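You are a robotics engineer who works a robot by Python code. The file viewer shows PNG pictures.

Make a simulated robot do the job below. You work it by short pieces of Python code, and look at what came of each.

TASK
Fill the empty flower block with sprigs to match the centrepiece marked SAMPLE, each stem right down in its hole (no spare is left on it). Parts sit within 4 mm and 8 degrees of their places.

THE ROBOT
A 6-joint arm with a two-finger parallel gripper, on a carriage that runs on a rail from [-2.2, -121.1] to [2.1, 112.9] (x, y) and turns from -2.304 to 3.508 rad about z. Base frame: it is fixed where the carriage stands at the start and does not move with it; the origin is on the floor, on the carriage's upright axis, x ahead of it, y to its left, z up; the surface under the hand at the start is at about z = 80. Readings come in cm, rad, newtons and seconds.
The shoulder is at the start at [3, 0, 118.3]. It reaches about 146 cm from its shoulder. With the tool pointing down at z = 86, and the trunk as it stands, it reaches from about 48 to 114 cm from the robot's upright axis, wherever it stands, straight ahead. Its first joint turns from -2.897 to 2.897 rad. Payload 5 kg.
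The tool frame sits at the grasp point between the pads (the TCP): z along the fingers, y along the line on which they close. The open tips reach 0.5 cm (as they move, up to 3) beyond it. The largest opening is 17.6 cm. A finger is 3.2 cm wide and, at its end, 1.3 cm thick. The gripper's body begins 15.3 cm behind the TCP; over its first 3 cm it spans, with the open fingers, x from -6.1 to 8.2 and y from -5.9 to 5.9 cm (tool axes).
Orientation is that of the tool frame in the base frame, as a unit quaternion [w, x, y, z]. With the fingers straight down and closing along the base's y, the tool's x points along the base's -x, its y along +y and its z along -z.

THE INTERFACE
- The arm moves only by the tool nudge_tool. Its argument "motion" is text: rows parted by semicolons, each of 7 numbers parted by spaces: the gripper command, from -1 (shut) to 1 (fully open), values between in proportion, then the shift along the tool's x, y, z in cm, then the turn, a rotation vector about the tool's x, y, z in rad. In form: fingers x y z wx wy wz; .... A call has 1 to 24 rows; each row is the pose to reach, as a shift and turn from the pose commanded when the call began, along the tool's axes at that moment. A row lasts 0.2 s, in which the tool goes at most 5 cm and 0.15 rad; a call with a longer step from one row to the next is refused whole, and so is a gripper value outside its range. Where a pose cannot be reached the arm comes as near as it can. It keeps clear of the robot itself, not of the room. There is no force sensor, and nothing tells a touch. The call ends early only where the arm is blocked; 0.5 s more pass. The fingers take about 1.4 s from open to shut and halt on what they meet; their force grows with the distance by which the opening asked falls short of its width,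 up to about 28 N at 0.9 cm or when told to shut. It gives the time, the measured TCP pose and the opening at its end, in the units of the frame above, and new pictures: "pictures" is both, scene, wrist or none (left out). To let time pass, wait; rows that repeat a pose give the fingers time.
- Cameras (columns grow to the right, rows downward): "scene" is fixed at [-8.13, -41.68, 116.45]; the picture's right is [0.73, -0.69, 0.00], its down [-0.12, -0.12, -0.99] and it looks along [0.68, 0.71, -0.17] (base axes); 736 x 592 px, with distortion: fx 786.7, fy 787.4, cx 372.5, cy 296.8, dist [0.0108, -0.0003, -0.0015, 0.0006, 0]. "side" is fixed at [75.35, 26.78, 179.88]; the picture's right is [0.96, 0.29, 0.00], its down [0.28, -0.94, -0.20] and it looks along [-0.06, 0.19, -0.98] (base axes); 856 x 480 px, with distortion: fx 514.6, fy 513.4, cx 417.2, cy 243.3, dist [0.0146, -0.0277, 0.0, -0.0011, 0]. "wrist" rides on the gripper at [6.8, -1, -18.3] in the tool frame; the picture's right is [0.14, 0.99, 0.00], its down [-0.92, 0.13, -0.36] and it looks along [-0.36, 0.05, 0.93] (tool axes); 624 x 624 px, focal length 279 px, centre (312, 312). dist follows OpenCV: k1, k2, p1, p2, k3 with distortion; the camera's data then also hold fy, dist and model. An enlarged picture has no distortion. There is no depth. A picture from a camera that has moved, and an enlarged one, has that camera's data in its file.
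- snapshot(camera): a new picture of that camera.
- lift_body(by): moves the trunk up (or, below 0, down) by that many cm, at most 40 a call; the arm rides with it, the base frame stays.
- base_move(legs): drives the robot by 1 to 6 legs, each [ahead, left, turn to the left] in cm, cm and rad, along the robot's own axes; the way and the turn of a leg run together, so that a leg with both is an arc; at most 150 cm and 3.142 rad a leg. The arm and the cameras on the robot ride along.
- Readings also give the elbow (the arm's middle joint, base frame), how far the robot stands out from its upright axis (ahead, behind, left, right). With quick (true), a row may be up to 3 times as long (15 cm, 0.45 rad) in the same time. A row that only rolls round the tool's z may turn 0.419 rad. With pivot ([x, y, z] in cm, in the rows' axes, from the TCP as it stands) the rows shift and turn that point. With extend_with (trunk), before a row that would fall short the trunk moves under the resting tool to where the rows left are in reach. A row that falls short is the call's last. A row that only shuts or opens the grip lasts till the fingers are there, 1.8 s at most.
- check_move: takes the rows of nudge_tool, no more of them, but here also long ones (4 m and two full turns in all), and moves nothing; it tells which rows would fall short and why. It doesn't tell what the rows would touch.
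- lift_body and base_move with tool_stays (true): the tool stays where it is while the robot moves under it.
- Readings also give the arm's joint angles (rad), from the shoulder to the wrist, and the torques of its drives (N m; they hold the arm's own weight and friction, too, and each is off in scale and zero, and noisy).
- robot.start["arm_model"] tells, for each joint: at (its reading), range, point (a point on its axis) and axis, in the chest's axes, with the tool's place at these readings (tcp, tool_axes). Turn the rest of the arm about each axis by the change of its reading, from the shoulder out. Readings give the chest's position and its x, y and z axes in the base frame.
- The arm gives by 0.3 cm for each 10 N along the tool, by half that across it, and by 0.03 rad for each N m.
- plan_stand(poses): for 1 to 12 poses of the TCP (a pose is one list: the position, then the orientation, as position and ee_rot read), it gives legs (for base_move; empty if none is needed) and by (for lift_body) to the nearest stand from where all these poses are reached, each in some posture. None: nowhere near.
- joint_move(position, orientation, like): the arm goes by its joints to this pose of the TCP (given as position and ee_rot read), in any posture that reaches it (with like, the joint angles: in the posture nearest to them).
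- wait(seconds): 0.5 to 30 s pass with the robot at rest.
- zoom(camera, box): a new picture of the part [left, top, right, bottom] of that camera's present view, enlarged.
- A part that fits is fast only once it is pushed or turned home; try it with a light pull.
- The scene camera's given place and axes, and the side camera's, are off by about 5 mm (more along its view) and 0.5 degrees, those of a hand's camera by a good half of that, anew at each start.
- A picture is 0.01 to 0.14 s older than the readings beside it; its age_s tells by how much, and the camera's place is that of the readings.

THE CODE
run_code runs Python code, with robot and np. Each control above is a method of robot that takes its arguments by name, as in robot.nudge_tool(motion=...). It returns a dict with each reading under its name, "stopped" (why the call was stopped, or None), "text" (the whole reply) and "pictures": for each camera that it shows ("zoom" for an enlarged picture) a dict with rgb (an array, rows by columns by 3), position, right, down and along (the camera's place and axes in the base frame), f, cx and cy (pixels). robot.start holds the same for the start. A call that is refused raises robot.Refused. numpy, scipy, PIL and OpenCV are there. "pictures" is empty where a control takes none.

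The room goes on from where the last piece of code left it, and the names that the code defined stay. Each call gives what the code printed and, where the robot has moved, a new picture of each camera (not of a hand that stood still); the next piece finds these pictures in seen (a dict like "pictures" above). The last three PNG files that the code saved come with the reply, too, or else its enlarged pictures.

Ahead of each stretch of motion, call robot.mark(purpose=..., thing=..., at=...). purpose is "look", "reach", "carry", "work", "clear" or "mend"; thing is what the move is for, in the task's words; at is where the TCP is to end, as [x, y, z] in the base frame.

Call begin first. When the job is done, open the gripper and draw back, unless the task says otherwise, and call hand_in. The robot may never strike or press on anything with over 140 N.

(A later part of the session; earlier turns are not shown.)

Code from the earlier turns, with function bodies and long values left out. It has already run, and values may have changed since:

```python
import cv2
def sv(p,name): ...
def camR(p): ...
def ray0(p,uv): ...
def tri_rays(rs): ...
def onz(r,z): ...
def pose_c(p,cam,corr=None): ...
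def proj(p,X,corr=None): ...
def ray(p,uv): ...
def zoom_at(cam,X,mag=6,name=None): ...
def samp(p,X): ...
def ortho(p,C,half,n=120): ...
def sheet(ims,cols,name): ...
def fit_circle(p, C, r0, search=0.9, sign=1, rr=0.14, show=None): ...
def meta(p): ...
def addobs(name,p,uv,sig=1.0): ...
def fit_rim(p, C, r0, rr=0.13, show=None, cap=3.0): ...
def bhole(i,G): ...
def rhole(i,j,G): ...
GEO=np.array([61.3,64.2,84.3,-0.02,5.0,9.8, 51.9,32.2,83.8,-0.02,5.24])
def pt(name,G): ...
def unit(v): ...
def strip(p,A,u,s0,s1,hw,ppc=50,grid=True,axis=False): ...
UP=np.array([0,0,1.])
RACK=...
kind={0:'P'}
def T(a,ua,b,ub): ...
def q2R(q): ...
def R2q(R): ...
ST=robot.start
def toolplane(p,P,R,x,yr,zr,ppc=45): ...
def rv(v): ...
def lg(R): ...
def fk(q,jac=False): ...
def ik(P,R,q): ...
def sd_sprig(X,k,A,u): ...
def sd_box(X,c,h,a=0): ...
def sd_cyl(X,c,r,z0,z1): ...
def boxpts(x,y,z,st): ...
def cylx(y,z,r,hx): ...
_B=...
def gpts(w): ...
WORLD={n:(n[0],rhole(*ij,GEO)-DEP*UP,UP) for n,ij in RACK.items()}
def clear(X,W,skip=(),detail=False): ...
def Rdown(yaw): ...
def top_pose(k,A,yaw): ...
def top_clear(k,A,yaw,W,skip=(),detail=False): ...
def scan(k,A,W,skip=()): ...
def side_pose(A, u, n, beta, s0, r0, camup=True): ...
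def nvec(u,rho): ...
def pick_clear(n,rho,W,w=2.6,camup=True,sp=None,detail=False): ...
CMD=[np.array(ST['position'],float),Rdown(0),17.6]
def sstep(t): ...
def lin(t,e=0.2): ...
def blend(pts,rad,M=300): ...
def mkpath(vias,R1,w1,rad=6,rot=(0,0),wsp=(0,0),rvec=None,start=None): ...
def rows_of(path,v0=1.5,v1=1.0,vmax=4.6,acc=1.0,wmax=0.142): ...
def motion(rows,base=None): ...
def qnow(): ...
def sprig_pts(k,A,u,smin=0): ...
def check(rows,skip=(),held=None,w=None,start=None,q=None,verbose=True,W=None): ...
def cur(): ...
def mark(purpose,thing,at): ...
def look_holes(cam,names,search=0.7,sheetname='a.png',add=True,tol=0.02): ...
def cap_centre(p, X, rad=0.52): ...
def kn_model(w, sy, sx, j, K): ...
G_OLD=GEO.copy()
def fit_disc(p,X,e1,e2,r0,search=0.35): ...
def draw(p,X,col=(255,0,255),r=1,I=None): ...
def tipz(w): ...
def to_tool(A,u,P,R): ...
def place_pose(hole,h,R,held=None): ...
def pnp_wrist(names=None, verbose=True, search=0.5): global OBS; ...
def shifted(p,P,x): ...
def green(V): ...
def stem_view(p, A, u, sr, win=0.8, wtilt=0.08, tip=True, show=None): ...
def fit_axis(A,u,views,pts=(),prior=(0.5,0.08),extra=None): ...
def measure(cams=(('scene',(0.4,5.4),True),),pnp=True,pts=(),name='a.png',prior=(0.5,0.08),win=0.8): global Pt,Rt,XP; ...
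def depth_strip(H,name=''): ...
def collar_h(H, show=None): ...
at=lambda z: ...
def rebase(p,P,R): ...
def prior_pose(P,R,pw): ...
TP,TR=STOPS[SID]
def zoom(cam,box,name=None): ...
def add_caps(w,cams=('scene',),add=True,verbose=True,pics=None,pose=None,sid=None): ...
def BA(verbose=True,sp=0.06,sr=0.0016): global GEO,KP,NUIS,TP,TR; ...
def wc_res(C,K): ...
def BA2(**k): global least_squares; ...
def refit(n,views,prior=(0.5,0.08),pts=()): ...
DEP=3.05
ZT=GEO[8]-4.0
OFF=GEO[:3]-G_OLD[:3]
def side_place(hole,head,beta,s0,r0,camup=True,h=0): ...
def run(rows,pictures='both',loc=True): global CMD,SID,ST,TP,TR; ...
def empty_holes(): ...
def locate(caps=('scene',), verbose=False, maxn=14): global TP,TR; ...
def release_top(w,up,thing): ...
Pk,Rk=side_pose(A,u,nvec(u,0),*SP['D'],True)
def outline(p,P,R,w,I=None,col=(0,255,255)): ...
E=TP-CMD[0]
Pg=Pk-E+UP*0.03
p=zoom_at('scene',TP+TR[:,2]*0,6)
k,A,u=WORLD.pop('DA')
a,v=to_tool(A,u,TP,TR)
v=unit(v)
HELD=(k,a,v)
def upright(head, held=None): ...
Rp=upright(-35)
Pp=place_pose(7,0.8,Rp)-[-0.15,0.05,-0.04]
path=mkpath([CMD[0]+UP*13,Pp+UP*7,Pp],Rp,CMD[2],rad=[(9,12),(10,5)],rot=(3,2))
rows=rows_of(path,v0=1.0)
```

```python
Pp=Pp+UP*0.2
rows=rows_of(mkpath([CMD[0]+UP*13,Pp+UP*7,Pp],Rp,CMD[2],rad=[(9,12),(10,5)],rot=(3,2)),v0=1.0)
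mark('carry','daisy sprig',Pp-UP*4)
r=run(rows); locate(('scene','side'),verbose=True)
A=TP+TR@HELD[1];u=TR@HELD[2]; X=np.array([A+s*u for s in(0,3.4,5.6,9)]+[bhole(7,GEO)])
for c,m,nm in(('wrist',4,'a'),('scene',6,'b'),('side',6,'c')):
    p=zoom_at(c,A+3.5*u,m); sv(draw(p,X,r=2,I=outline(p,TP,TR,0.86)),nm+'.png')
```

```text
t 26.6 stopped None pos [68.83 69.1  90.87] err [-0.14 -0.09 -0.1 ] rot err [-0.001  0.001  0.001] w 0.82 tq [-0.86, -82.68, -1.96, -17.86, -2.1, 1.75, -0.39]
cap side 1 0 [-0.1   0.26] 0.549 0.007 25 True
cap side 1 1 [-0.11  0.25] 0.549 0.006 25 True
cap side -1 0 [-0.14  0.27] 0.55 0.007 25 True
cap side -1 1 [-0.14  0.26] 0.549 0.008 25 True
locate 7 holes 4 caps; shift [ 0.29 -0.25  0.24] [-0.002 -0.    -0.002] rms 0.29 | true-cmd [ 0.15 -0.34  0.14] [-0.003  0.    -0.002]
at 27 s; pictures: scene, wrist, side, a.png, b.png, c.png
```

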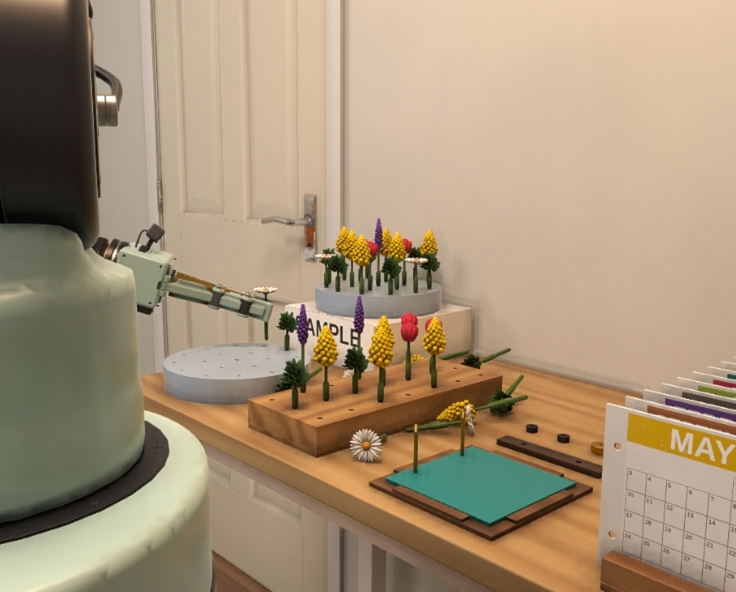

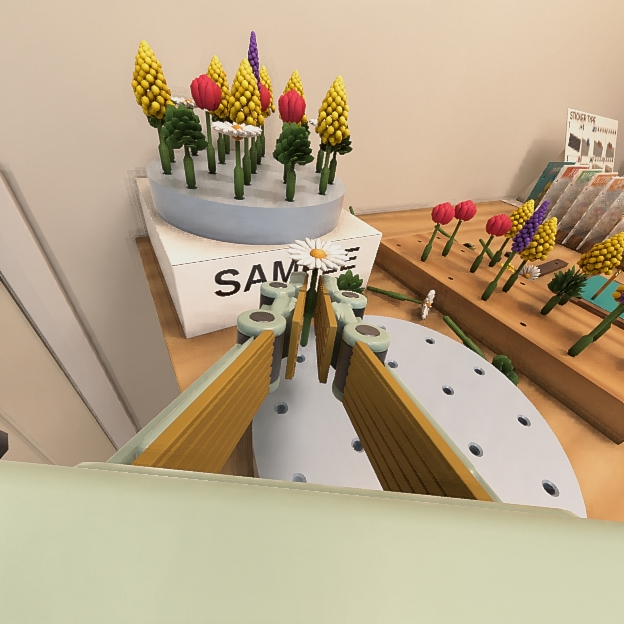

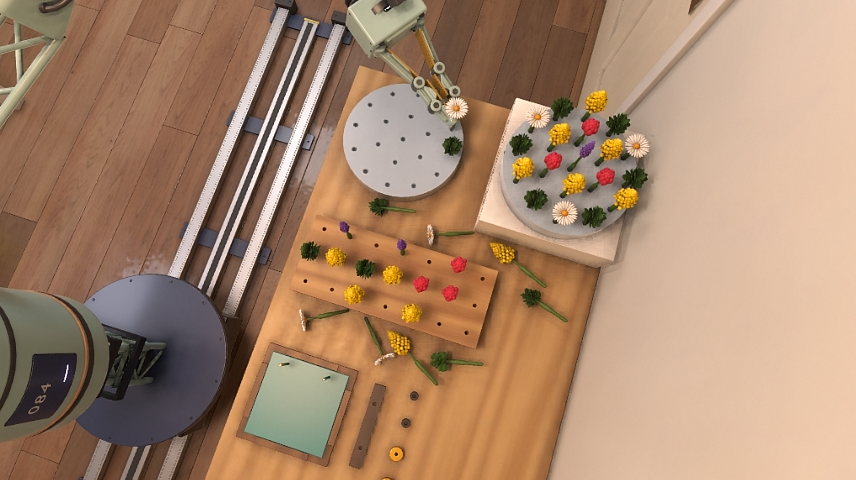

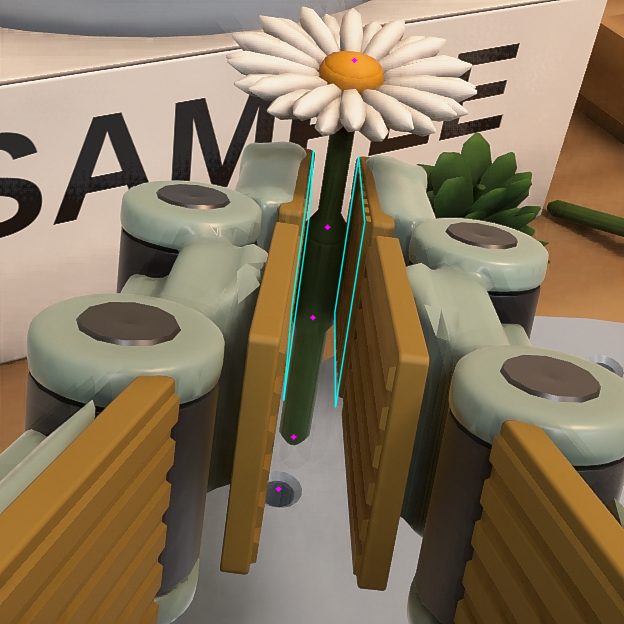

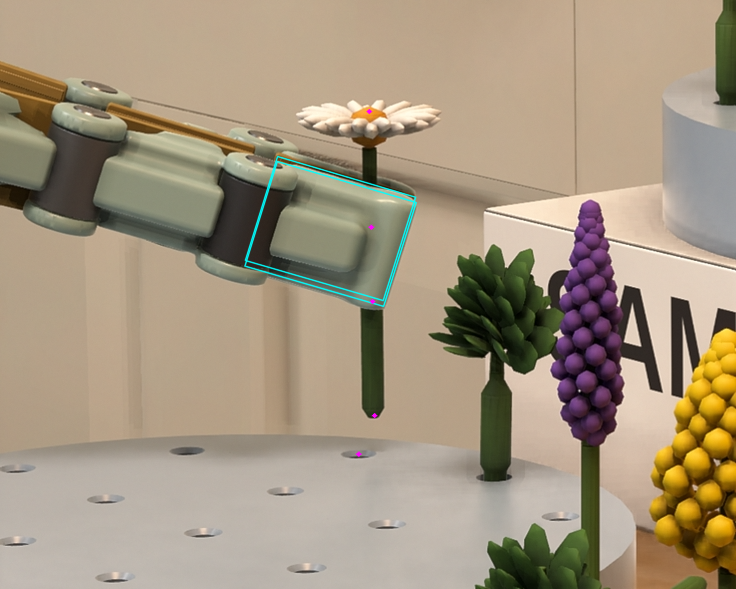

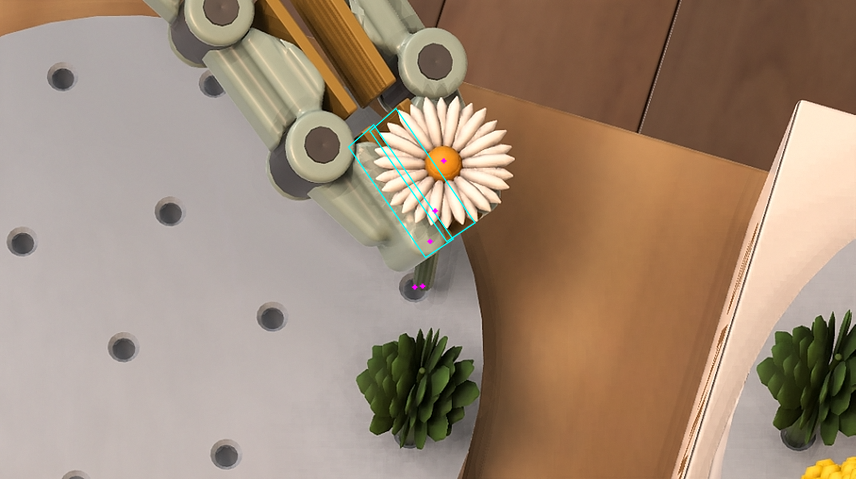

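```python
def recal():
    global OFF,ZT,HELD
    g=GEO.copy(); tp,tr=TP.copy(),TR.copy(); s=BA2()
    d=(GEO[:3]+GEO[6:9]-g[:3]-g[6:9])/2; print('frame moved',d)
    for n,(k,A,u) in list(WORLD.items()):
        WORLD[n]=(k,rhole(*RACK[n],GEO)-3.16*UP if n in RACK else A+(GEO[:3]-g[:3] if n[0]=='B' else d),u)
    OFF=GEO[:3]-G_OLD[:3]; ZT=GEO[8]-4.0
    if HELD: HELD=(HELD[0],)+to_tool(tp+tr@HELD[1]+d,tr@HELD[2],TP,TR)
recal(); print('true-cmd',TP-CMD[0],HELD,tipz(17.6),tipz(5))
def measure(cams,pts=(),name='a.png',prior=(0.4,0.06),win=0.5,plane=False):
    global HELD
    A=TP+TR@HELD[1]; u=TR@HELD[2]; ims=[];vs=[]
    for c,sr,tip in cams: vs.append(stem_view(zoom_at(c,A+3*u,6),A,u,sr,tip=tip,show=ims,win=win))
    ex=(lambda B,v: np.array([(B+s*v-TP)@TR[:,1]/0.04 for s in(3.5,5.5)])) if plane else None
    A1,u1=fit_axis(A,u,vs,pts,prior,ex); sheet(ims,len(ims),name); HELD=(HELD[0],)+to_tool(A1,u1,TP,TR); print('   tip',A1,'axis',u1,'in hand',HELD[1:])
    return A1,u1
A1,u1=measure((('scene',(0.4,2.9),True),('wrist',(0.4,3.2),True)),plane=True); print('miss',A1-bhole(7,GEO))
```

```text
rms 0.31298091266282846 max 1.642804362093554
scene [-0.126  0.415  0.098] [ 0.089 -0.116 -0.443]
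side [-0.056  0.079  0.759] [-0.304  0.004 -0.082]
wrist [0.169 0.139 0.417] [-0.19  -0.084 -0.108]
[61.376 63.758 83.998 -0.018  4.995  9.791 52.214 31.75  84.086 -0.018  5.194] 
 sd [0.027 0.032 0.058 0.001 0.005 0.008 0.033 0.033 0.058 0.001 0.004] 
K [  1.727   1.77    1.892   9.126 -15.786   4.387] 
views [[-0.02 -0.03 -0.01 -0.18  0.79 -0.51]
 [ 0.03  0.   -0.06 -1.46 -0.36 -0.05]
 [-0.02 -0.    0.02  0.15 -0.04  0.4 ]
 [ 0.01  0.06  0.03  0.04  0.6  -0.67]
 [ 0.01  0.02 -0.01 -1.21 -0.82 -0.74]
 [-0.01 -0.01  0.03  1.35 -0.44  1.26]
 [-0.05 -0.   -0.06  0.97 -1.41  0.56]
 [ 0.02 -0.02  0.04  0.88 -0.66  0.35]
 [ 0.    0.01 -0.02  0.38 -0.31  0.87]
 [ 0.03 -0.02  0.03  0.74 -0.14  0.07]
 [ 0.01 -0.    0.02 -1.38 -0.59 -1.42]]
frame moved [-0.007  0.029 -0.375]
true-cmd [-0.133 -0.09  -0.085] ('D', array([-4.904,  0.028,  3.403]), array([ 0.951, -0.001, -0.308])) 0.3611800493958697 2.889653859094773
   scene off -0.06 slope 0.000 shift 0.00 tip -0.01 score 4.60
   wrist off -0.01 slope -0.010 shift 0.03 tip -0.04 score 4.53
   fit resid [ 0.1 -0.   0.3 -0.1  0.3 -0.4  0.  -0.4]
   tip [70.196 68.104 85.175] axis [0.003 0.009 1.   ] in hand (array([-4.923,  0.027,  3.349]), array([ 0.951, -0.008, -0.309]))
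miss [ 0.256 -0.398  1.177]
at 27 s; pictures: a.png
```

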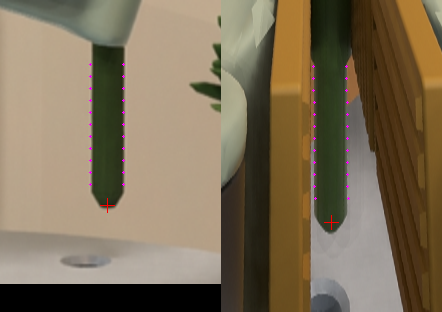

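```python
def insert_rows(hole,A1,u1,depth,tilt=True,gain=1.0):
    H=bhole(hole,GEO); h=A1[2]-H[2]; P,R,w=CMD
    ax=np.cross(u1,UP) if tilt and np.linalg.norm(np.cross(u1,UP))>0.012 else np.zeros(3)
    D=rv(ax); R2=D@R; P2=A1+D@(P-A1)+np.r_[(H-A1)[:2]*gain,0]
    hs=[x for x in(0.45,) if x<h-0.15] or [h]; hs+=[0.0,-0.5,-1.2]; hs+=list(np.linspace(-1.2,-depth,4 if depth>2.8 else 3)[1:] if depth<2.9 else [-2.0,-depth+0.4,-depth])
    return [(P2+UP*(x-h),R2,w) for x in hs]
rows=insert_rows(7,A1,u1,2.95); check(rows,w=0.86)
mark('carry','daisy sprig',rows[-1][0])
r=run(rows); locate(('side',))
p=zoom_at('scene',bhole(7,GEO)+3*UP,6); sv(p,'a.png')
```

```text
7 rows; hand: B18:1.7 B18:1.7 B18:1.5 B18:1.4 B18:1.4 block:0.9 block:0.5
  q end [-1.14  1.3   1.18 -1.23  1.44 -0.66] limit margin [1.72 0.76 1.14 1.63 0.57 2.33] max dq [0.   0.01 0.01 0.   0.   0.  ]
t 28.2 stopped None pos [68.65 69.42 86.93] err [-0.07 -0.17  0.09] rot err [-0.     0.002 -0.003] w 0.82 tq [1.62, -84.47, -2.55, -17.17, -2.59, 1.52, -0.24]
locate 14 holes 4 caps; shift [-0.03 -0.    0.  ] [ 0.001 -0.     0.001] rms 0.2 | true-cmd [-0.1  -0.17  0.09] [ 0.001  0.002 -0.002]
at 28 s; pictures: scene, wrist, side, a.png
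```

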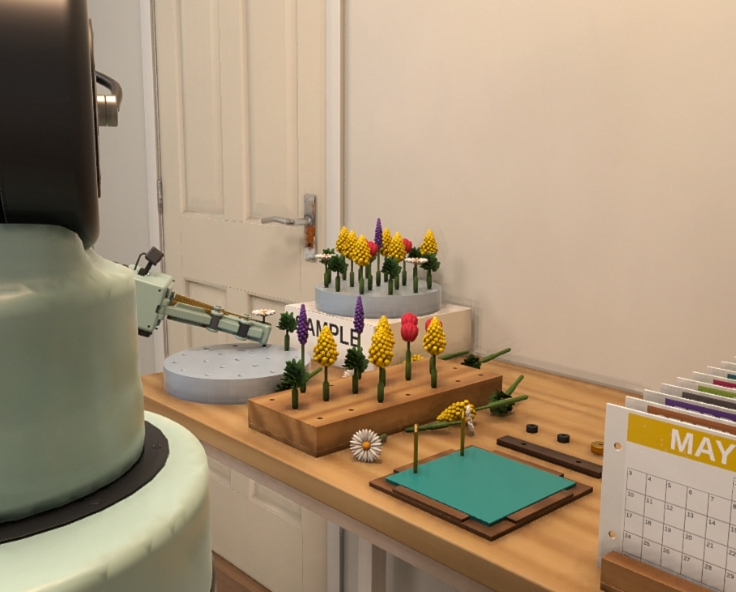

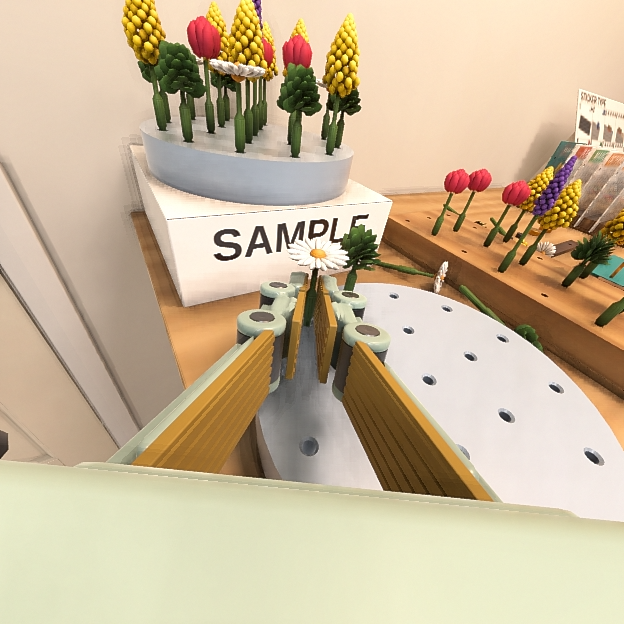

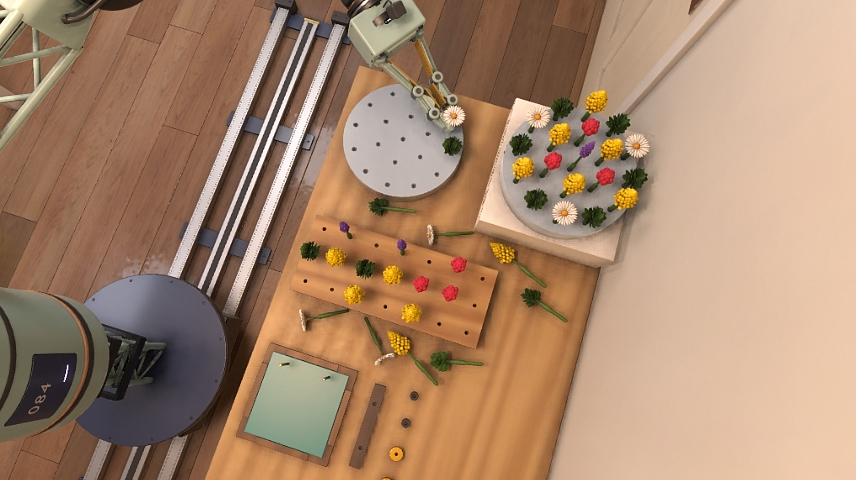

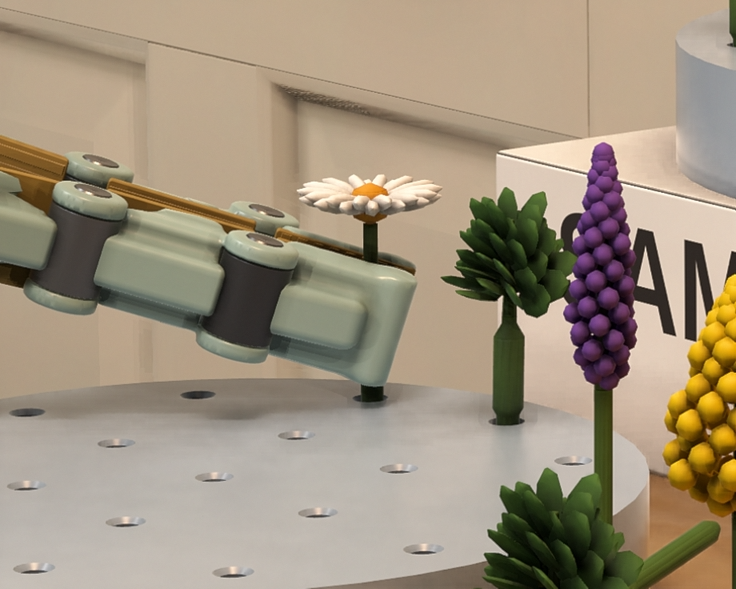

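```python
def release_side(w,back,thing,up=0.0):
    P,R,_=CMD; Pe=P-R[:,2]*back+UP*up; rows=[(P,R,w)]+rows_of(mkpath([Pe],R,w,start=(P,R,w)),v0=1.2,v1=2.5)
    mark('clear',thing,Pe); return run(rows)
release_side(2.2,5,'daisy sprig'); HELD=None; WORLD['B7']=('D',bhole(7,GEO)-DEP*UP,UP); print('depth',collar_h(bhole(7,GEO)))
GS={'G':6.5,'Y':8.5,'R':9.7,'P':10.5}; GW={'G':3.8,'Y':3.4,'R':2.7,'P':1.55}; GO={'G':4.6,'Y':4.1,'R':3.4,'P':2.4}
yaws=list(range(-30,150,15)); np.set_printoptions(precision=1,linewidth=200)
def sim(seq):
    W=dict(WORLD); print('          ',np.array(yaws,float))
    for n,h in seq:
        a=scan(n[0],W[n][1],W,(n,)); del W[n]; H=bhole(h,GEO)-DEP*UP; b=scan(n[0],H,W); W['B%d'%h]=(n[0],H,UP)
        print(n,'pick   ',a); print('   ->%2d   '%h,b)
    return W
W=sim([('G2',8),('Y2',17),('Y1',1),('G3',16),('P1',0),('Y3',3),('Y4',5),('R1',2),('R2',6),('R3',4)])
np.set_printoptions(precision=3)
```

```text
t 29.7 stopped None pos [64.79 72.17 88.21] err [-0.04 -0.15 -0.18] rot err [ 0.001  0.006 -0.002] w 2.15 tq [-1.56, -84.8, -2.54, -15.9, -2.09, 1.61, -0.03]
depth (array([ 0.09,  0.02, -3.06]), np.float64(0.16))
           [-30. -15.   0.  15.  30.  45.  60.  75.  90. 105. 120. 135.]
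G2 pick    [ 1.2  1.6  2.5  1.7  1.1  0.2 -0.8 -1.3 -1.2 -1.2 -0.7  0.3]
   -> 8    [ 1.3  0.7 -0.1 -0.3 -0.3 -0.3 -0.3 -0.3  0.   0.8  1.4  2. ]
Y2 pick    [0.  0.1 0.2 0.  0.1 0.4 1.1 1.7 2.2 1.6 1.  0.3]
   ->17    [-0.   0.1 -0.1 -0.   0.3  1.   1.5  2.1  1.5  0.9  0.2 -0.1]
Y1 pick    [ 0.1 -0.4 -0.3 -0.3  0.2  0.3  0.   0.1  0.2  0.   0.1  0.4]
   -> 1    [-0.2 -0.1  0.5  0.7  0.8  0.7  0.4 -0.1 -0.3 -0.2 -0.2 -0.2]
G3 pick    [ 1.2  1.6  2.5  1.5  1.1  0.2 -0.8 -1.3 -1.2 -1.2 -0.7  0.3]
   ->16    [-1.3 -0.8  0.3  1.1  1.7  2.4  1.6  1.   0.1 -0.9 -1.3 -1.3]
P1 pick    [5.9 5.9 5.9 5.9 5.9 5.9 5.6 5.7 5.9 5.7 5.7 5.9]
   -> 0    [0.7 0.8 1.2 1.6 2.  1.6 1.1 0.8 0.7 0.9 1.  0.8]
Y3 pick    [ 0.1 -0.4 -0.3 -0.3  0.2  0.8  0.3 -0.   0.1 -0.   0.4  0.9]
   -> 3    [ 3.1  2.5  1.8  1.  -0.1 -0.6 -0.5 -0.5  0.1  1.1  2.   2.6]
Y4 pick    [ 0.3 -0.   0.1 -0.   0.4  0.9  1.6  2.2  2.4  1.7  1.5  0.8]
   -> 5    [-0.1 -0.6 -0.5 -0.5  0.1  0.9  0.9  0.7  0.9  1.4  1.8  1. ]
R1 pick    [1.6 2.1 2.6 2.  1.5 1.  0.6 0.6 0.8 0.6 0.6 1. ]
   -> 2    [ 0.1 -0.1  0.1 -0.1  0.1  0.2  0.4  0.2  0.1  0.2  0.4  0.2]
R2 pick    [0.6 0.6 0.8 0.6 0.6 1.  1.6 2.1 2.6 2.  1.5 1. ]
   -> 6    [ 0.1  0.2  0.4  0.2 -0.1 -0.1  0.1 -0.1 -0.1  0.2  0.4  0.2]
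R3 pick    [5.9 5.9 5.9 5.9 5.9 5.7 5.1 5.1 5.4 5.1 5.2 5.8]
   -> 4    [ 0.1  0.2  0.4  0.2  0.1  0.2  0.4  0.2  0.1 -0.1  0.1 -0.1]
at 30 s; pictures: scene, wrist, side, 553_zoom.png
```

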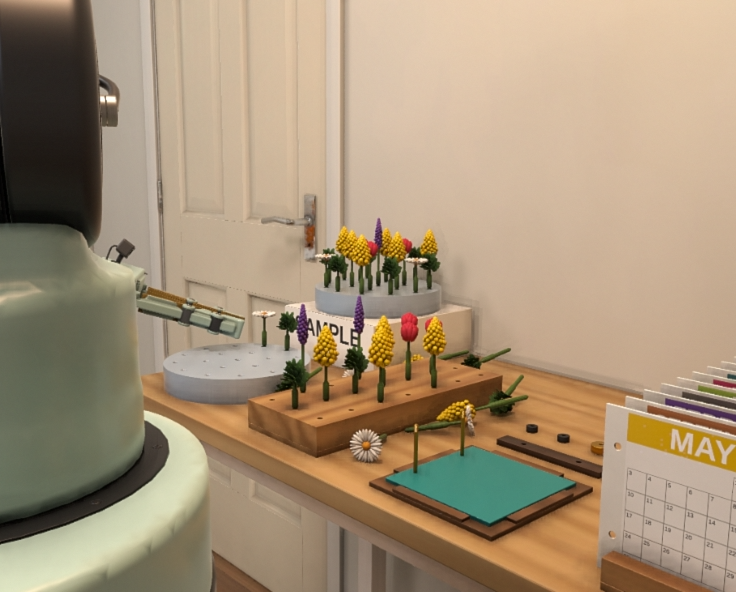

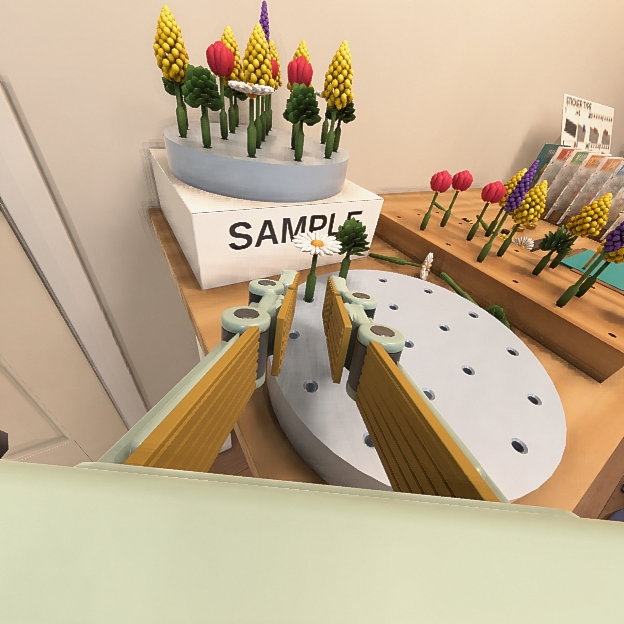

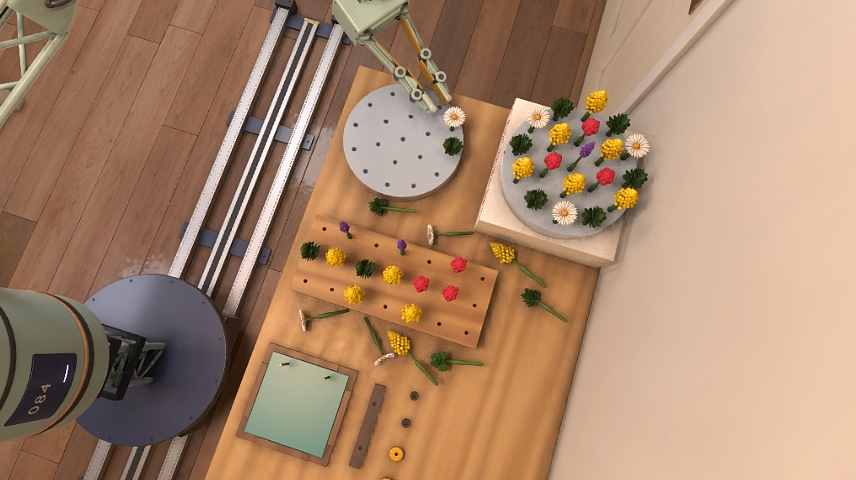

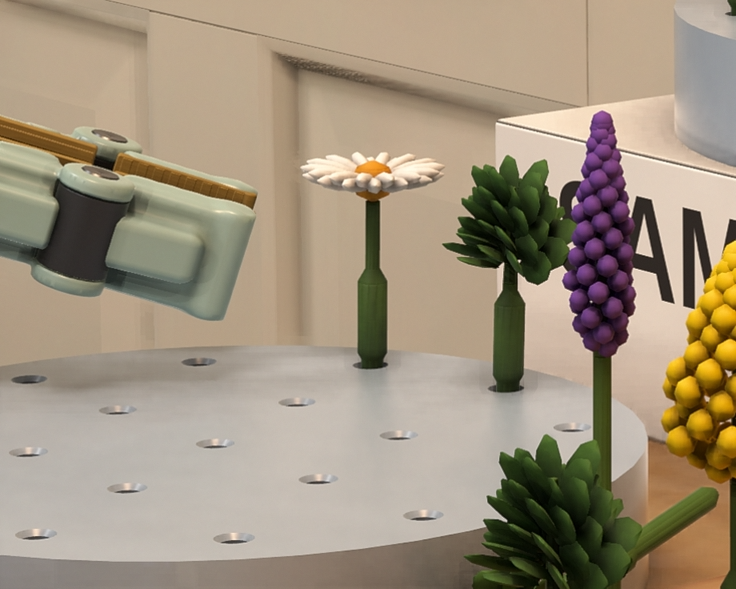

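```python
import itertools
yy=list(range(-90,90,5))
def pair_table(k,A,others):
    out={}
    for y in yy:
        P,R=top_pose(k,A,y); X=gpts(GO[k])@R.T+P; X=X[X[:,2]<100]; X=np.concatenate([X+UP*d for d in(0,1.5,3)])
        for n,(k2,A2,u2) in others.items():
            if np.linalg.norm((A2-A)[:2])<11 and np.linalg.norm((A2-A)[:2])>0.1: out.setdefault(n,[]).append(sd_sprig(X,k2,A2,u2).min())
    return {n:np.array(v) for n,v in out.items()}
TG=[8,17,16,1,2,3,4,5,6,0]; FIN={'B%d'%h:(kind[h],bhole(h,GEO)-DEP*UP,UP) for h in TG+[7,18]}
PT_={h:pair_table(kind[h],FIN['B%d'%h][1],FIN) for h in TG}
RS=[n for n in RACK if n in WORLD]; RT_={n:pair_table(n[0],WORLD[n][1],{m:WORLD[m] for m in RS}) for n in RS}
def cl(tab,present): 
    v=[tab[n] for n in tab if n in present]; return np.minimum(np.min(v,0),1.2) if v else np.full(len(yy),1.2)
from functools import lru_cache
beam=[(0,(),frozenset(),frozenset(),20)]
for step in range(10):
    nb={}
    for cost,seq,hs,ns,yp in beam:
        for h in TG:
            if h in hs: continue
            cb=cl(PT_[h],{'B%d'%x for x in hs}|{'B7','B18'})
            for n in RS:
                if n in ns or n[0]!=kind[h]: continue
                ca=cl(RT_[n],set(RS)-ns); Y=np.array(yy+[y+180 for y in yy]); ok=(Y>=-45)&(Y<=120); Y=Y[ok]; a=np.r_[ca,ca][ok]; b=np.r_[cb,cb][ok]
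                C=(np.exp(-a/0.25)*10+np.abs(Y-yp)/300)[:,None]+(np.exp(-b/0.25)*10)[None,:]+np.abs(Y[:,None]-Y[None,:])/300
                i,j=np.unravel_index(np.argmin(C),C.shape); key_=(hs|{h},ns|{n}); c=cost+C[i,j]
                if key_ not in nb or nb[key_][0]>c: nb[key_]=(c,seq+((n,int(Y[i]),round(float(a[i]),2),h,int(Y[j]),round(float(b[j]),2)),),hs|{h},ns|{n},Y[j])
    beam=sorted(nb.values(),key=lambda t:t[0])[:2500]
for b in beam[:2]:
    print(round(b[0],2))
    for s_ in b[1]: print('  ',s_)
sv(np.zeros((8,8,3),np.uint8),'a.png')
```

```text
3.1
   ('G2', 20, 1.2, 16, 20, 1.2)
   ('Y4', 55, 1.2, 17, 55, 1.2)
   ('Y2', 65, 1.2, 1, 20, 1.11)
   ('R1', 20, 1.2, 4, 20, 1.2)
   ('G3', 20, 1.2, 8, 115, 1.18)
   ('R3', 115, 1.2, 2, 120, 1.06)
   ('R2', 120, 1.2, 6, 120, 0.88)
   ('Y1', 70, 1.2, 3, 60, 1.2)
   ('Y3', 45, 1.2, 5, 0, 1.2)
   ('P1', 0, 1.2, 0, 0, 1.01)
3.1
   ('G2', 20, 1.2, 16, 20, 1.2)
   ('Y4', 55, 1.2, 17, 55, 1.2)
   ('Y2', 65, 1.2, 1, 20, 1.11)
   ('R1', 20, 1.2, 4, 20, 1.2)
   ('G3', 20, 1.2, 8, 115, 1.18)
   ('R3', 115, 1.2, 2, 120, 1.06)
   ('R2', 120, 1.2, 6, 120, 0.88)
   ('Y1', 70, 1.2, 3, 60, 1.2)
   ('Y3', 45, 1.2, 5, 0, 1.2)
   ('P2', 0, 1.2, 0, 0, 1.01)
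at 30 s; pictures: a.png
```

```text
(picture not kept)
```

```python
PRE={4:{2,8},5:{1},0:{8},2:{8},1:{8},17:{8},16:{8},3:{8},6:{8}}
beam=[(0,(),frozenset(),frozenset(),145)]
for step in range(10):
    nb={}
    for cost,seq,hs,ns,yp in beam:
        for h in TG:
            if h in hs or not PRE.get(h,set())<=hs: continue
            cb=cl(PT_[h],{'B%d'%x for x in hs}|{'B7','B18'})
            for n in RS:
                if n in ns or n[0]!=kind[h] or n=='P1': continue
                ca=cl(RT_[n],set(RS)-ns); Y=np.array(yy+[y+180 for y in yy]); ok=(Y>=-30)&(Y<=160); Y=Y[ok]; a=np.r_[ca,ca][ok]; b=np.r_[cb,cb][ok]
                vis=(np.maximum(np.abs(Y-95)-45,0)/100 if kind[h]=='G' else 0)
                C=(np.exp(-a/0.25)*10+np.abs(Y-yp)/300)[:,None]+(np.exp(-b/0.25)*10+vis)[None,:]+np.abs(Y[:,None]-Y[None,:])/300
                i,j=np.unravel_index(np.argmin(C),C.shape); key_=(hs|{h},ns|{n}); c=cost+C[i,j]
                if key_ not in nb or nb[key_][0]>c: nb[key_]=(c,seq+((n,int(Y[i]),round(float(a[i]),2),h,int(Y[j]),round(float(b[j]),2)),),hs|{h},ns|{n},Y[j])
    beam=sorted(nb.values(),key=lambda t:t[0])[:2500]
PLAN=list(beam[0][1]); print(beam[0][0])
for s_ in PLAN: print('  ',s_)
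```

```text
3.2932118606503833
   ('G2', 150, 1.18, 8, 140, 1.2)
   ('Y2', 100, 1.2, 17, 95, 1.2)
   ('R3', 105, 1.2, 6, 130, 1.2)
   ('G3', 150, 1.18, 16, 70, 1.2)
   ('Y4', 70, 1.2, 1, 50, 0.75)
   ('Y1', 45, 1.2, 5, 5, 1.2)
   ('R1', -5, 1.2, 2, -5, 1.17)
   ('R2', -5, 1.2, 4, -5, 1.17)
   ('Y3', 45, 1.2, 3, 55, 1.18)
   ('P2', 55, 1.2, 0, 55, 1.01)
at 30 s; pictures: none, as the robot has not moved
```

```python
EB=np.array([-0.08,0.0,-0.07])
CLOSE={'G':3.1,'Y':2.7,'R':2.05,'P':0.9}
def plan_pick_top(n,yaw,top=103.5,rad=None,w=None,rot0=2,E=None):
    k,A,u=WORLD[n]; Pg,Rg=top_pose(k,A,yaw); Pg=Pg-(EB if E is None else E); P=CMD[0]; w=w or GO[k]+0.2
    path=mkpath([[P[0],P[1],max(top,P[2]+1)],[Pg[0],Pg[1],top],Pg],Rg,w,rad=rad or [(5,10),(10,6)],rot=(rot0,top-Pg[2]-3),wsp=(3,top-Pg[2]+3))
    rows=rows_of(path,v0=2.0,v1=0.7,acc=0.8); check(rows)
    return rows+[(Pg,Rg,CLOSE[k])]
rows=plan_pick_top('G2',152,top=101,rad=[(11,14),(12,5)],rot0=1)
```

```text
16 rows; hand: B7:1.3 B7:2.1 B7:3.4 B7:5.6 B7:7.6 B7:9.6 P1:7.8 P1:7.1 P1:3.8 P1:2.2 P1:1.3 P1:1.0 P1:1.7 G2:0.9 G2:0.4 G2:0.4
  q end [-0.64  0.65  2.18  0.    0.31 -2.01] limit margin [1.67 0.77 0.39 1.67 0.53 0.99] max dq [0.09 0.12 0.13 0.22 0.14 0.29]
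at 30 s; pictures: none, as the robot has not moved
```

```python
rows=plan_pick_top('G2',152,top=104,rad=[(11,14),(9,6)],rot0=1)
def pick_top(n,rows,thing):
    global HELD
    mark('reach',thing,rows[-1][0]); run(rows); locate()
    k,A,u=WORLD.pop(n); HELD=(k,)+to_tool(A,u,TP,TR); print(HELD)
    p=zoom_at('wrist',A+8*UP,4); q=zoom_at('scene',A+8*UP,6); sheet([p['rgb'],q['rgb']],2,'a.png')
pick_top('G2',rows,'green sprig in the rack')
def plan_carry_top(hole,yaw,tipz_=98.3,h=0.7,rad=None,E=None):
    k,a,v=HELD; R=Rdown(yaw); Pp=place_pose(hole,h,R)-(np.array([-0.15,0,-0.05]) if E is None else E); P=CMD[0]; top=tipz_+a[2]
    path=mkpath([[P[0],P[1],top],[Pp[0],Pp[1],top],Pp],R,CMD[2],rad=rad or [(7,6),(12,7)],rot=(9,8))
    rows=rows_of(path,v0=0.8,acc=0.8); check(rows,held=HELD,w=ST['grip_width']); return rows
rows=plan_carry_top(8,135)
```

```text
17 rows; hand: B7:1.3 B7:2.1 B7:3.8 B7:6.6 B7:9.1 B7:11.0 P1:8.8 P1:8.7 P1:6.9 P1:5.0 P1:4.7 P1:3.3 P1:2.6 P1:1.7 G2:0.9 G2:0.4 G2:0.4
  q end [-0.64  0.65  2.18  0.    0.31 -2.01] limit margin [1.67 0.77 0.39 1.67 0.53 0.99] max dq [0.09 0.12 0.12 0.21 0.13 0.27]
t 34.3 stopped None pos [52.09 37.05 90.46] err [-0.29  0.11  0.1 ] rot err [-0.004  0.002  0.003] w 3.96 tq [-0.81, -55.17, -1.45, -10.28, -0.12, -1.21, -0.13]
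locate 13 holes 0 caps; shift [-0.02  0.04 -0.04] [0.001 0.001 0.   ] rms 0.41 | true-cmd [-0.31  0.15  0.06] [-0.003  0.002  0.003]
('G', array([ 0.279, -0.01 ,  9.499]), array([-0.001,  0.003, -1.   ]))
18 rows; hand: Y1:1.2 Y1:1.2 Y1:1.5 Y1:2.7 P1:4.1 rack:18.4 rack:20.5 rack:20.8 block:20.9 block:20.9 S12:8.8 S13:7.6 S13:7.2 S11:6.3 S11:5.9 B7:5.2 B7:3.3 B7:2.4
  held: rack:-1.9 rack:-1.1 rack:1.2 Y1:2.8 Y1:3.1 Y1:4.3 P1:2.9 P1:3.8 P1:7.4 P1:7.9 B7:10.2 B7:9.8 B7:7.5 B7:5.0 B7:2.9 B7:2.6 block:2.1 block:0.8
  q end [-0.85  0.96  1.25  0.    0.93 -1.51] limit margin [2.01 1.1  0.39 2.86 0.96 0.99] max dq [0.03 0.07 0.12 0.   0.09 0.07]
at 34 s; pictures: scene, wrist, side, a.png
```

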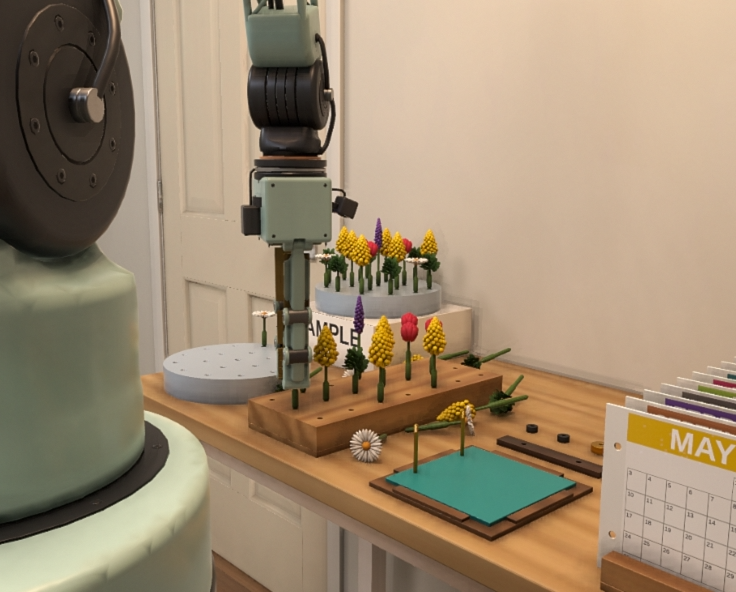

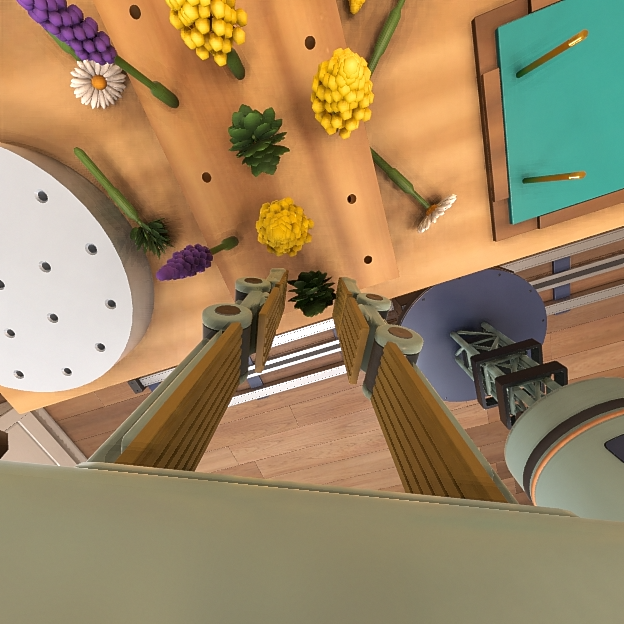

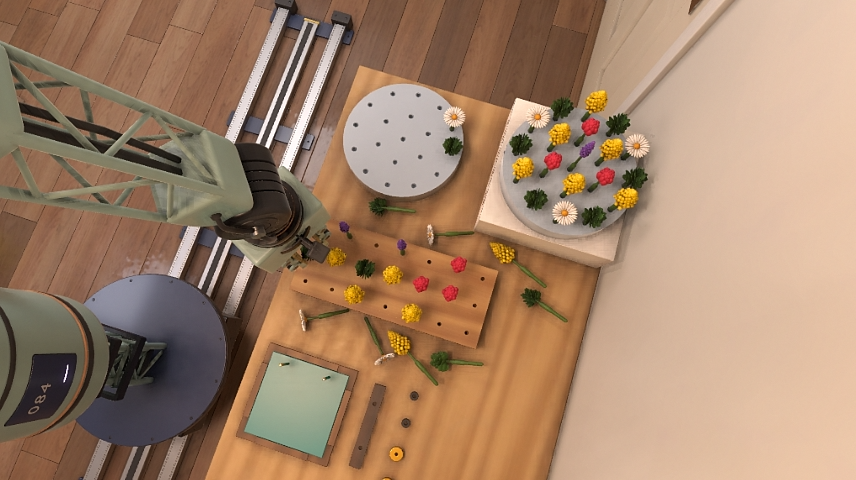

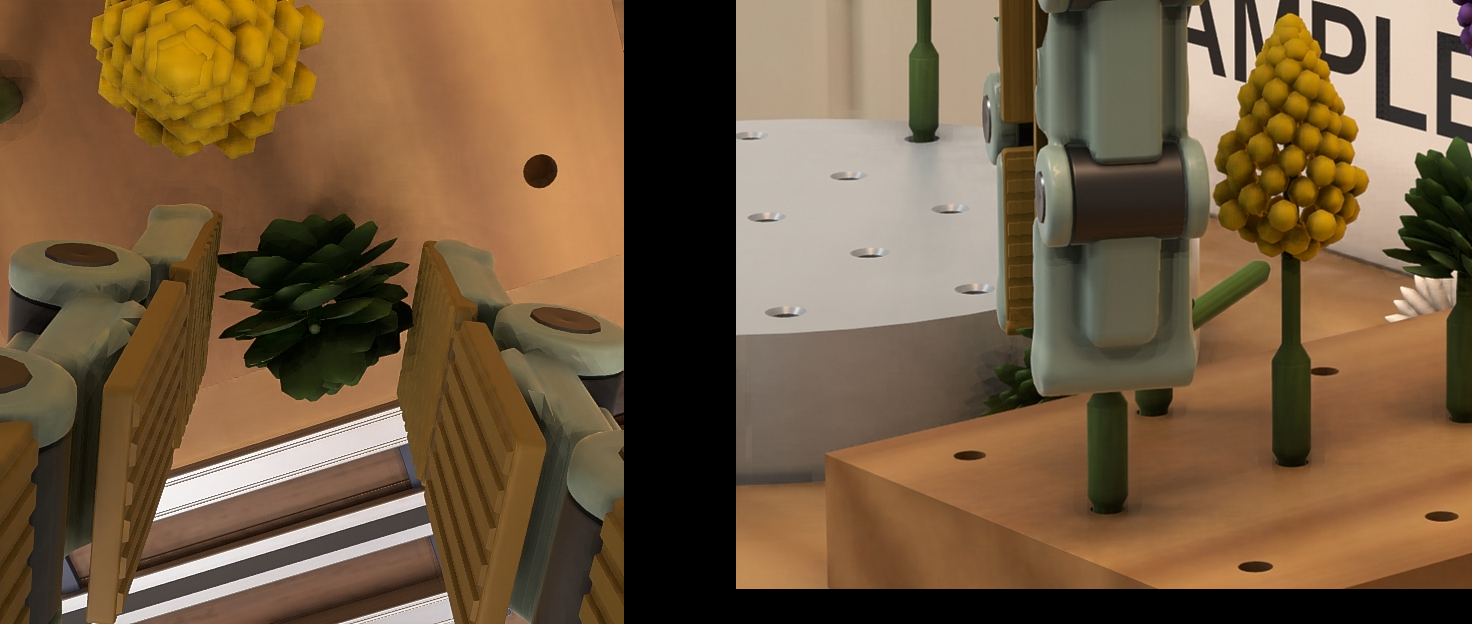

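```python
_B=np.r_[_B,boxpts((-6.3,-5),(-3.5,3.5),(-21,-15.3),1.2)]
def carry_top(hole,rows,thing,cams=None):
    mark('carry',thing,rows[-1][0]-UP*3.7); run(rows); locate()
    A=TP+TR@HELD[1];u=TR@HELD[2]
    ims=[]
    for c in('wrist','scene','side'):
        p=zoom_at(c,A+3*u,6); I=draw(p,np.array([A,bhole(hole,GEO)]),r=2); h,w=I.shape[:2]; ims.append(I[max(0,h//2-240):h//2+240,w//2-200:w//2+200])
    sheet(ims,3,'b.png')
carry_top(8,rows,'green sprig')
A1,u1=measure((('scene',(0.4,5.4),True),('side',(0.4,2.2),True))); print('miss',A1-bhole(8,GEO))
```

```text
t 38.4 stopped None pos [66.24 72.19 94.27] err [-0.13 -0.15  0.02] rot err [-0.001 -0.001 -0.002] w 3.96 tq [0.16, -78.89, -1.68, -20.8, -0.17, -0.89, -0.27]
locate 10 holes 0 caps; shift [-0.05 -0.1  -0.06] [-0.001 -0.001 -0.   ] rms 0.21 | true-cmd [-0.18 -0.24 -0.04] [-0.002 -0.002 -0.003]
   scene off -0.09 slope 0.023 shift -0.03 tip -0.01 score 4.60
   side off -0.03 slope 0.014 shift 0.27 tip -0.72 score 3.23
   fit resid [ 3.6 -0.2 -2.5 -3.8  1.2  5.1]
   tip [66.246 71.787 84.629] axis [0.06  0.084 0.995] in hand (array([0.233, 0.176, 9.576]), array([-0.014, -0.101, -0.995]))
miss [-0.175 -0.362  0.631]
at 38 s; pictures: scene, wrist, side, b.png, a.png
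```

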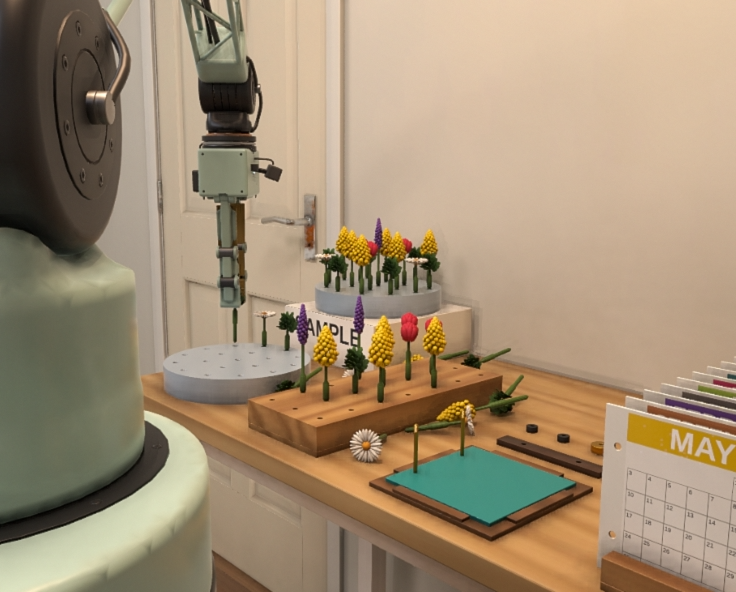

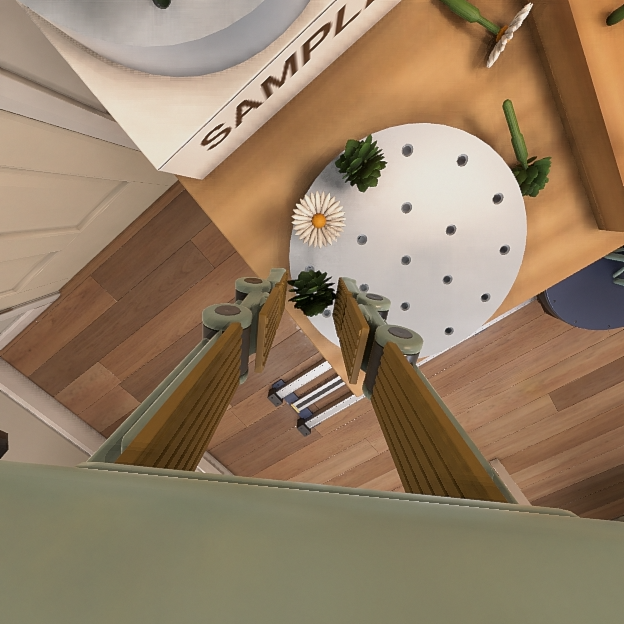

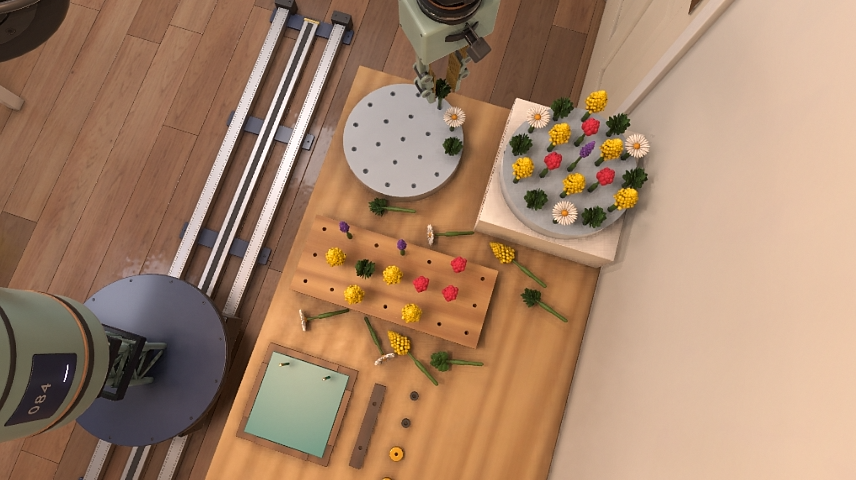

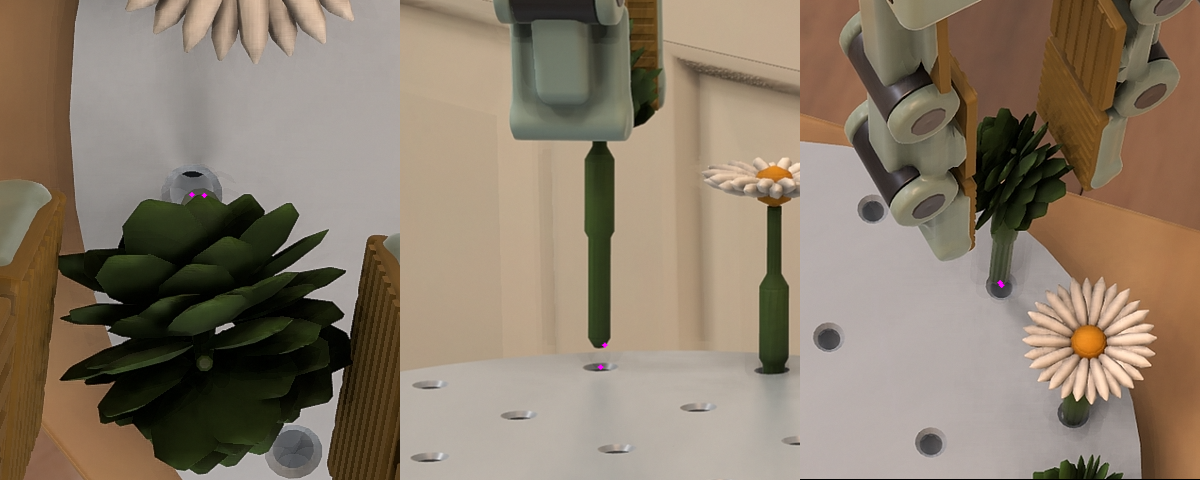

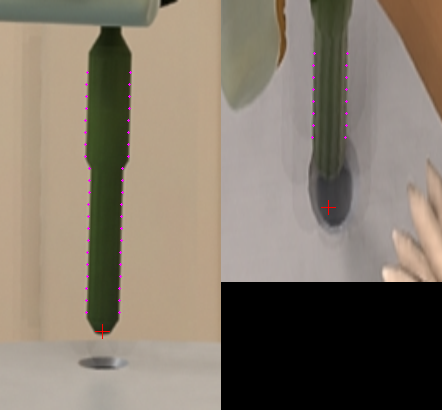

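```python
HS={'G':7.6,'Y':9.3,'R':10.5,'P':11.5}
def measure(cams,pts=(),name='a.png',prior=(0.4,0.05),win=0.5,plane=False,held=None):
    global HELD,HELD0
    HELD0=held or HELD; A=TP+TR@HELD0[1]; u=TR@HELD0[2]; ims=[];vs=[]
    for c,sr,tip in cams: vs.append(stem_view(zoom_at(c,A+3*u,6),A,u,sr,tip=tip,show=ims,win=win))
    ex=(lambda B,v: np.array([(B+s*v-TP)@TR[:,1]/0.04 for s in(3.5,5.5)])) if plane else (lambda B,v: np.array([(B+HS[HELD[0]]*v-TP)@TR[:,1]/0.12]))
    A1,u1=fit_axis(A,u,vs,pts,prior,ex); sheet(ims,len(ims),name); HELD=(HELD[0],)+to_tool(A1,u1,TP,TR); print('   tip',A1,'axis',u1,'in hand',HELD[1:])
    return A1,u1
H0=('G',np.array([0.279,-0.01,9.499]),np.array([0,0,-1.]))
pw=zoom_at('wrist',TP+TR@(H0[1]+3*H0[2]),6)
A1,u1=measure((('scene',(0.4,5.4),True),('side',(0.4,2.6),False)),held=H0); print('miss',A1-bhole(8,GEO))
A1,u1=measure((('scene',(0.4,5.4),True),('side',(0.4,2.6),False)),held=H0,pts=[(9.4,ray(pw,(205+112,362+72)),0.05)]); print('miss',A1-bhole(8,GEO))
```

```text
scene off -0.09 slope 0.025 shift -0.08 tip -0.01 score 4.60
   side off -0.06 slope -0.008 shift 2.60 tip None score 3.75
   fit resid [ 0.2 -0.2  0.  -0.3  0.5  0.8]
   tip [66.324 72.037 84.676] axis [ 0.005 -0.032  0.999] in hand (array([ 0.111, -0.056,  9.528]), array([ 0.028,  0.019, -0.999]))
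miss [-0.097 -0.112  0.678]
   scene off -0.09 slope 0.025 shift -0.08 tip -0.01 score 4.60
   side off -0.06 slope -0.000 shift 2.68 tip None score 3.81
   fit resid [-0.3  0.7 -0.5 -0.6  1.1 -0.6 -2.  -0.2  0.4]
   tip [66.269 71.975 84.677] axis [ 0.018 -0.022  1.   ] in hand (array([0.116, 0.027, 9.528]), array([ 0.031,  0.003, -1.   ]))
miss [-0.152 -0.173  0.679]
at 38 s; pictures: a.png
```

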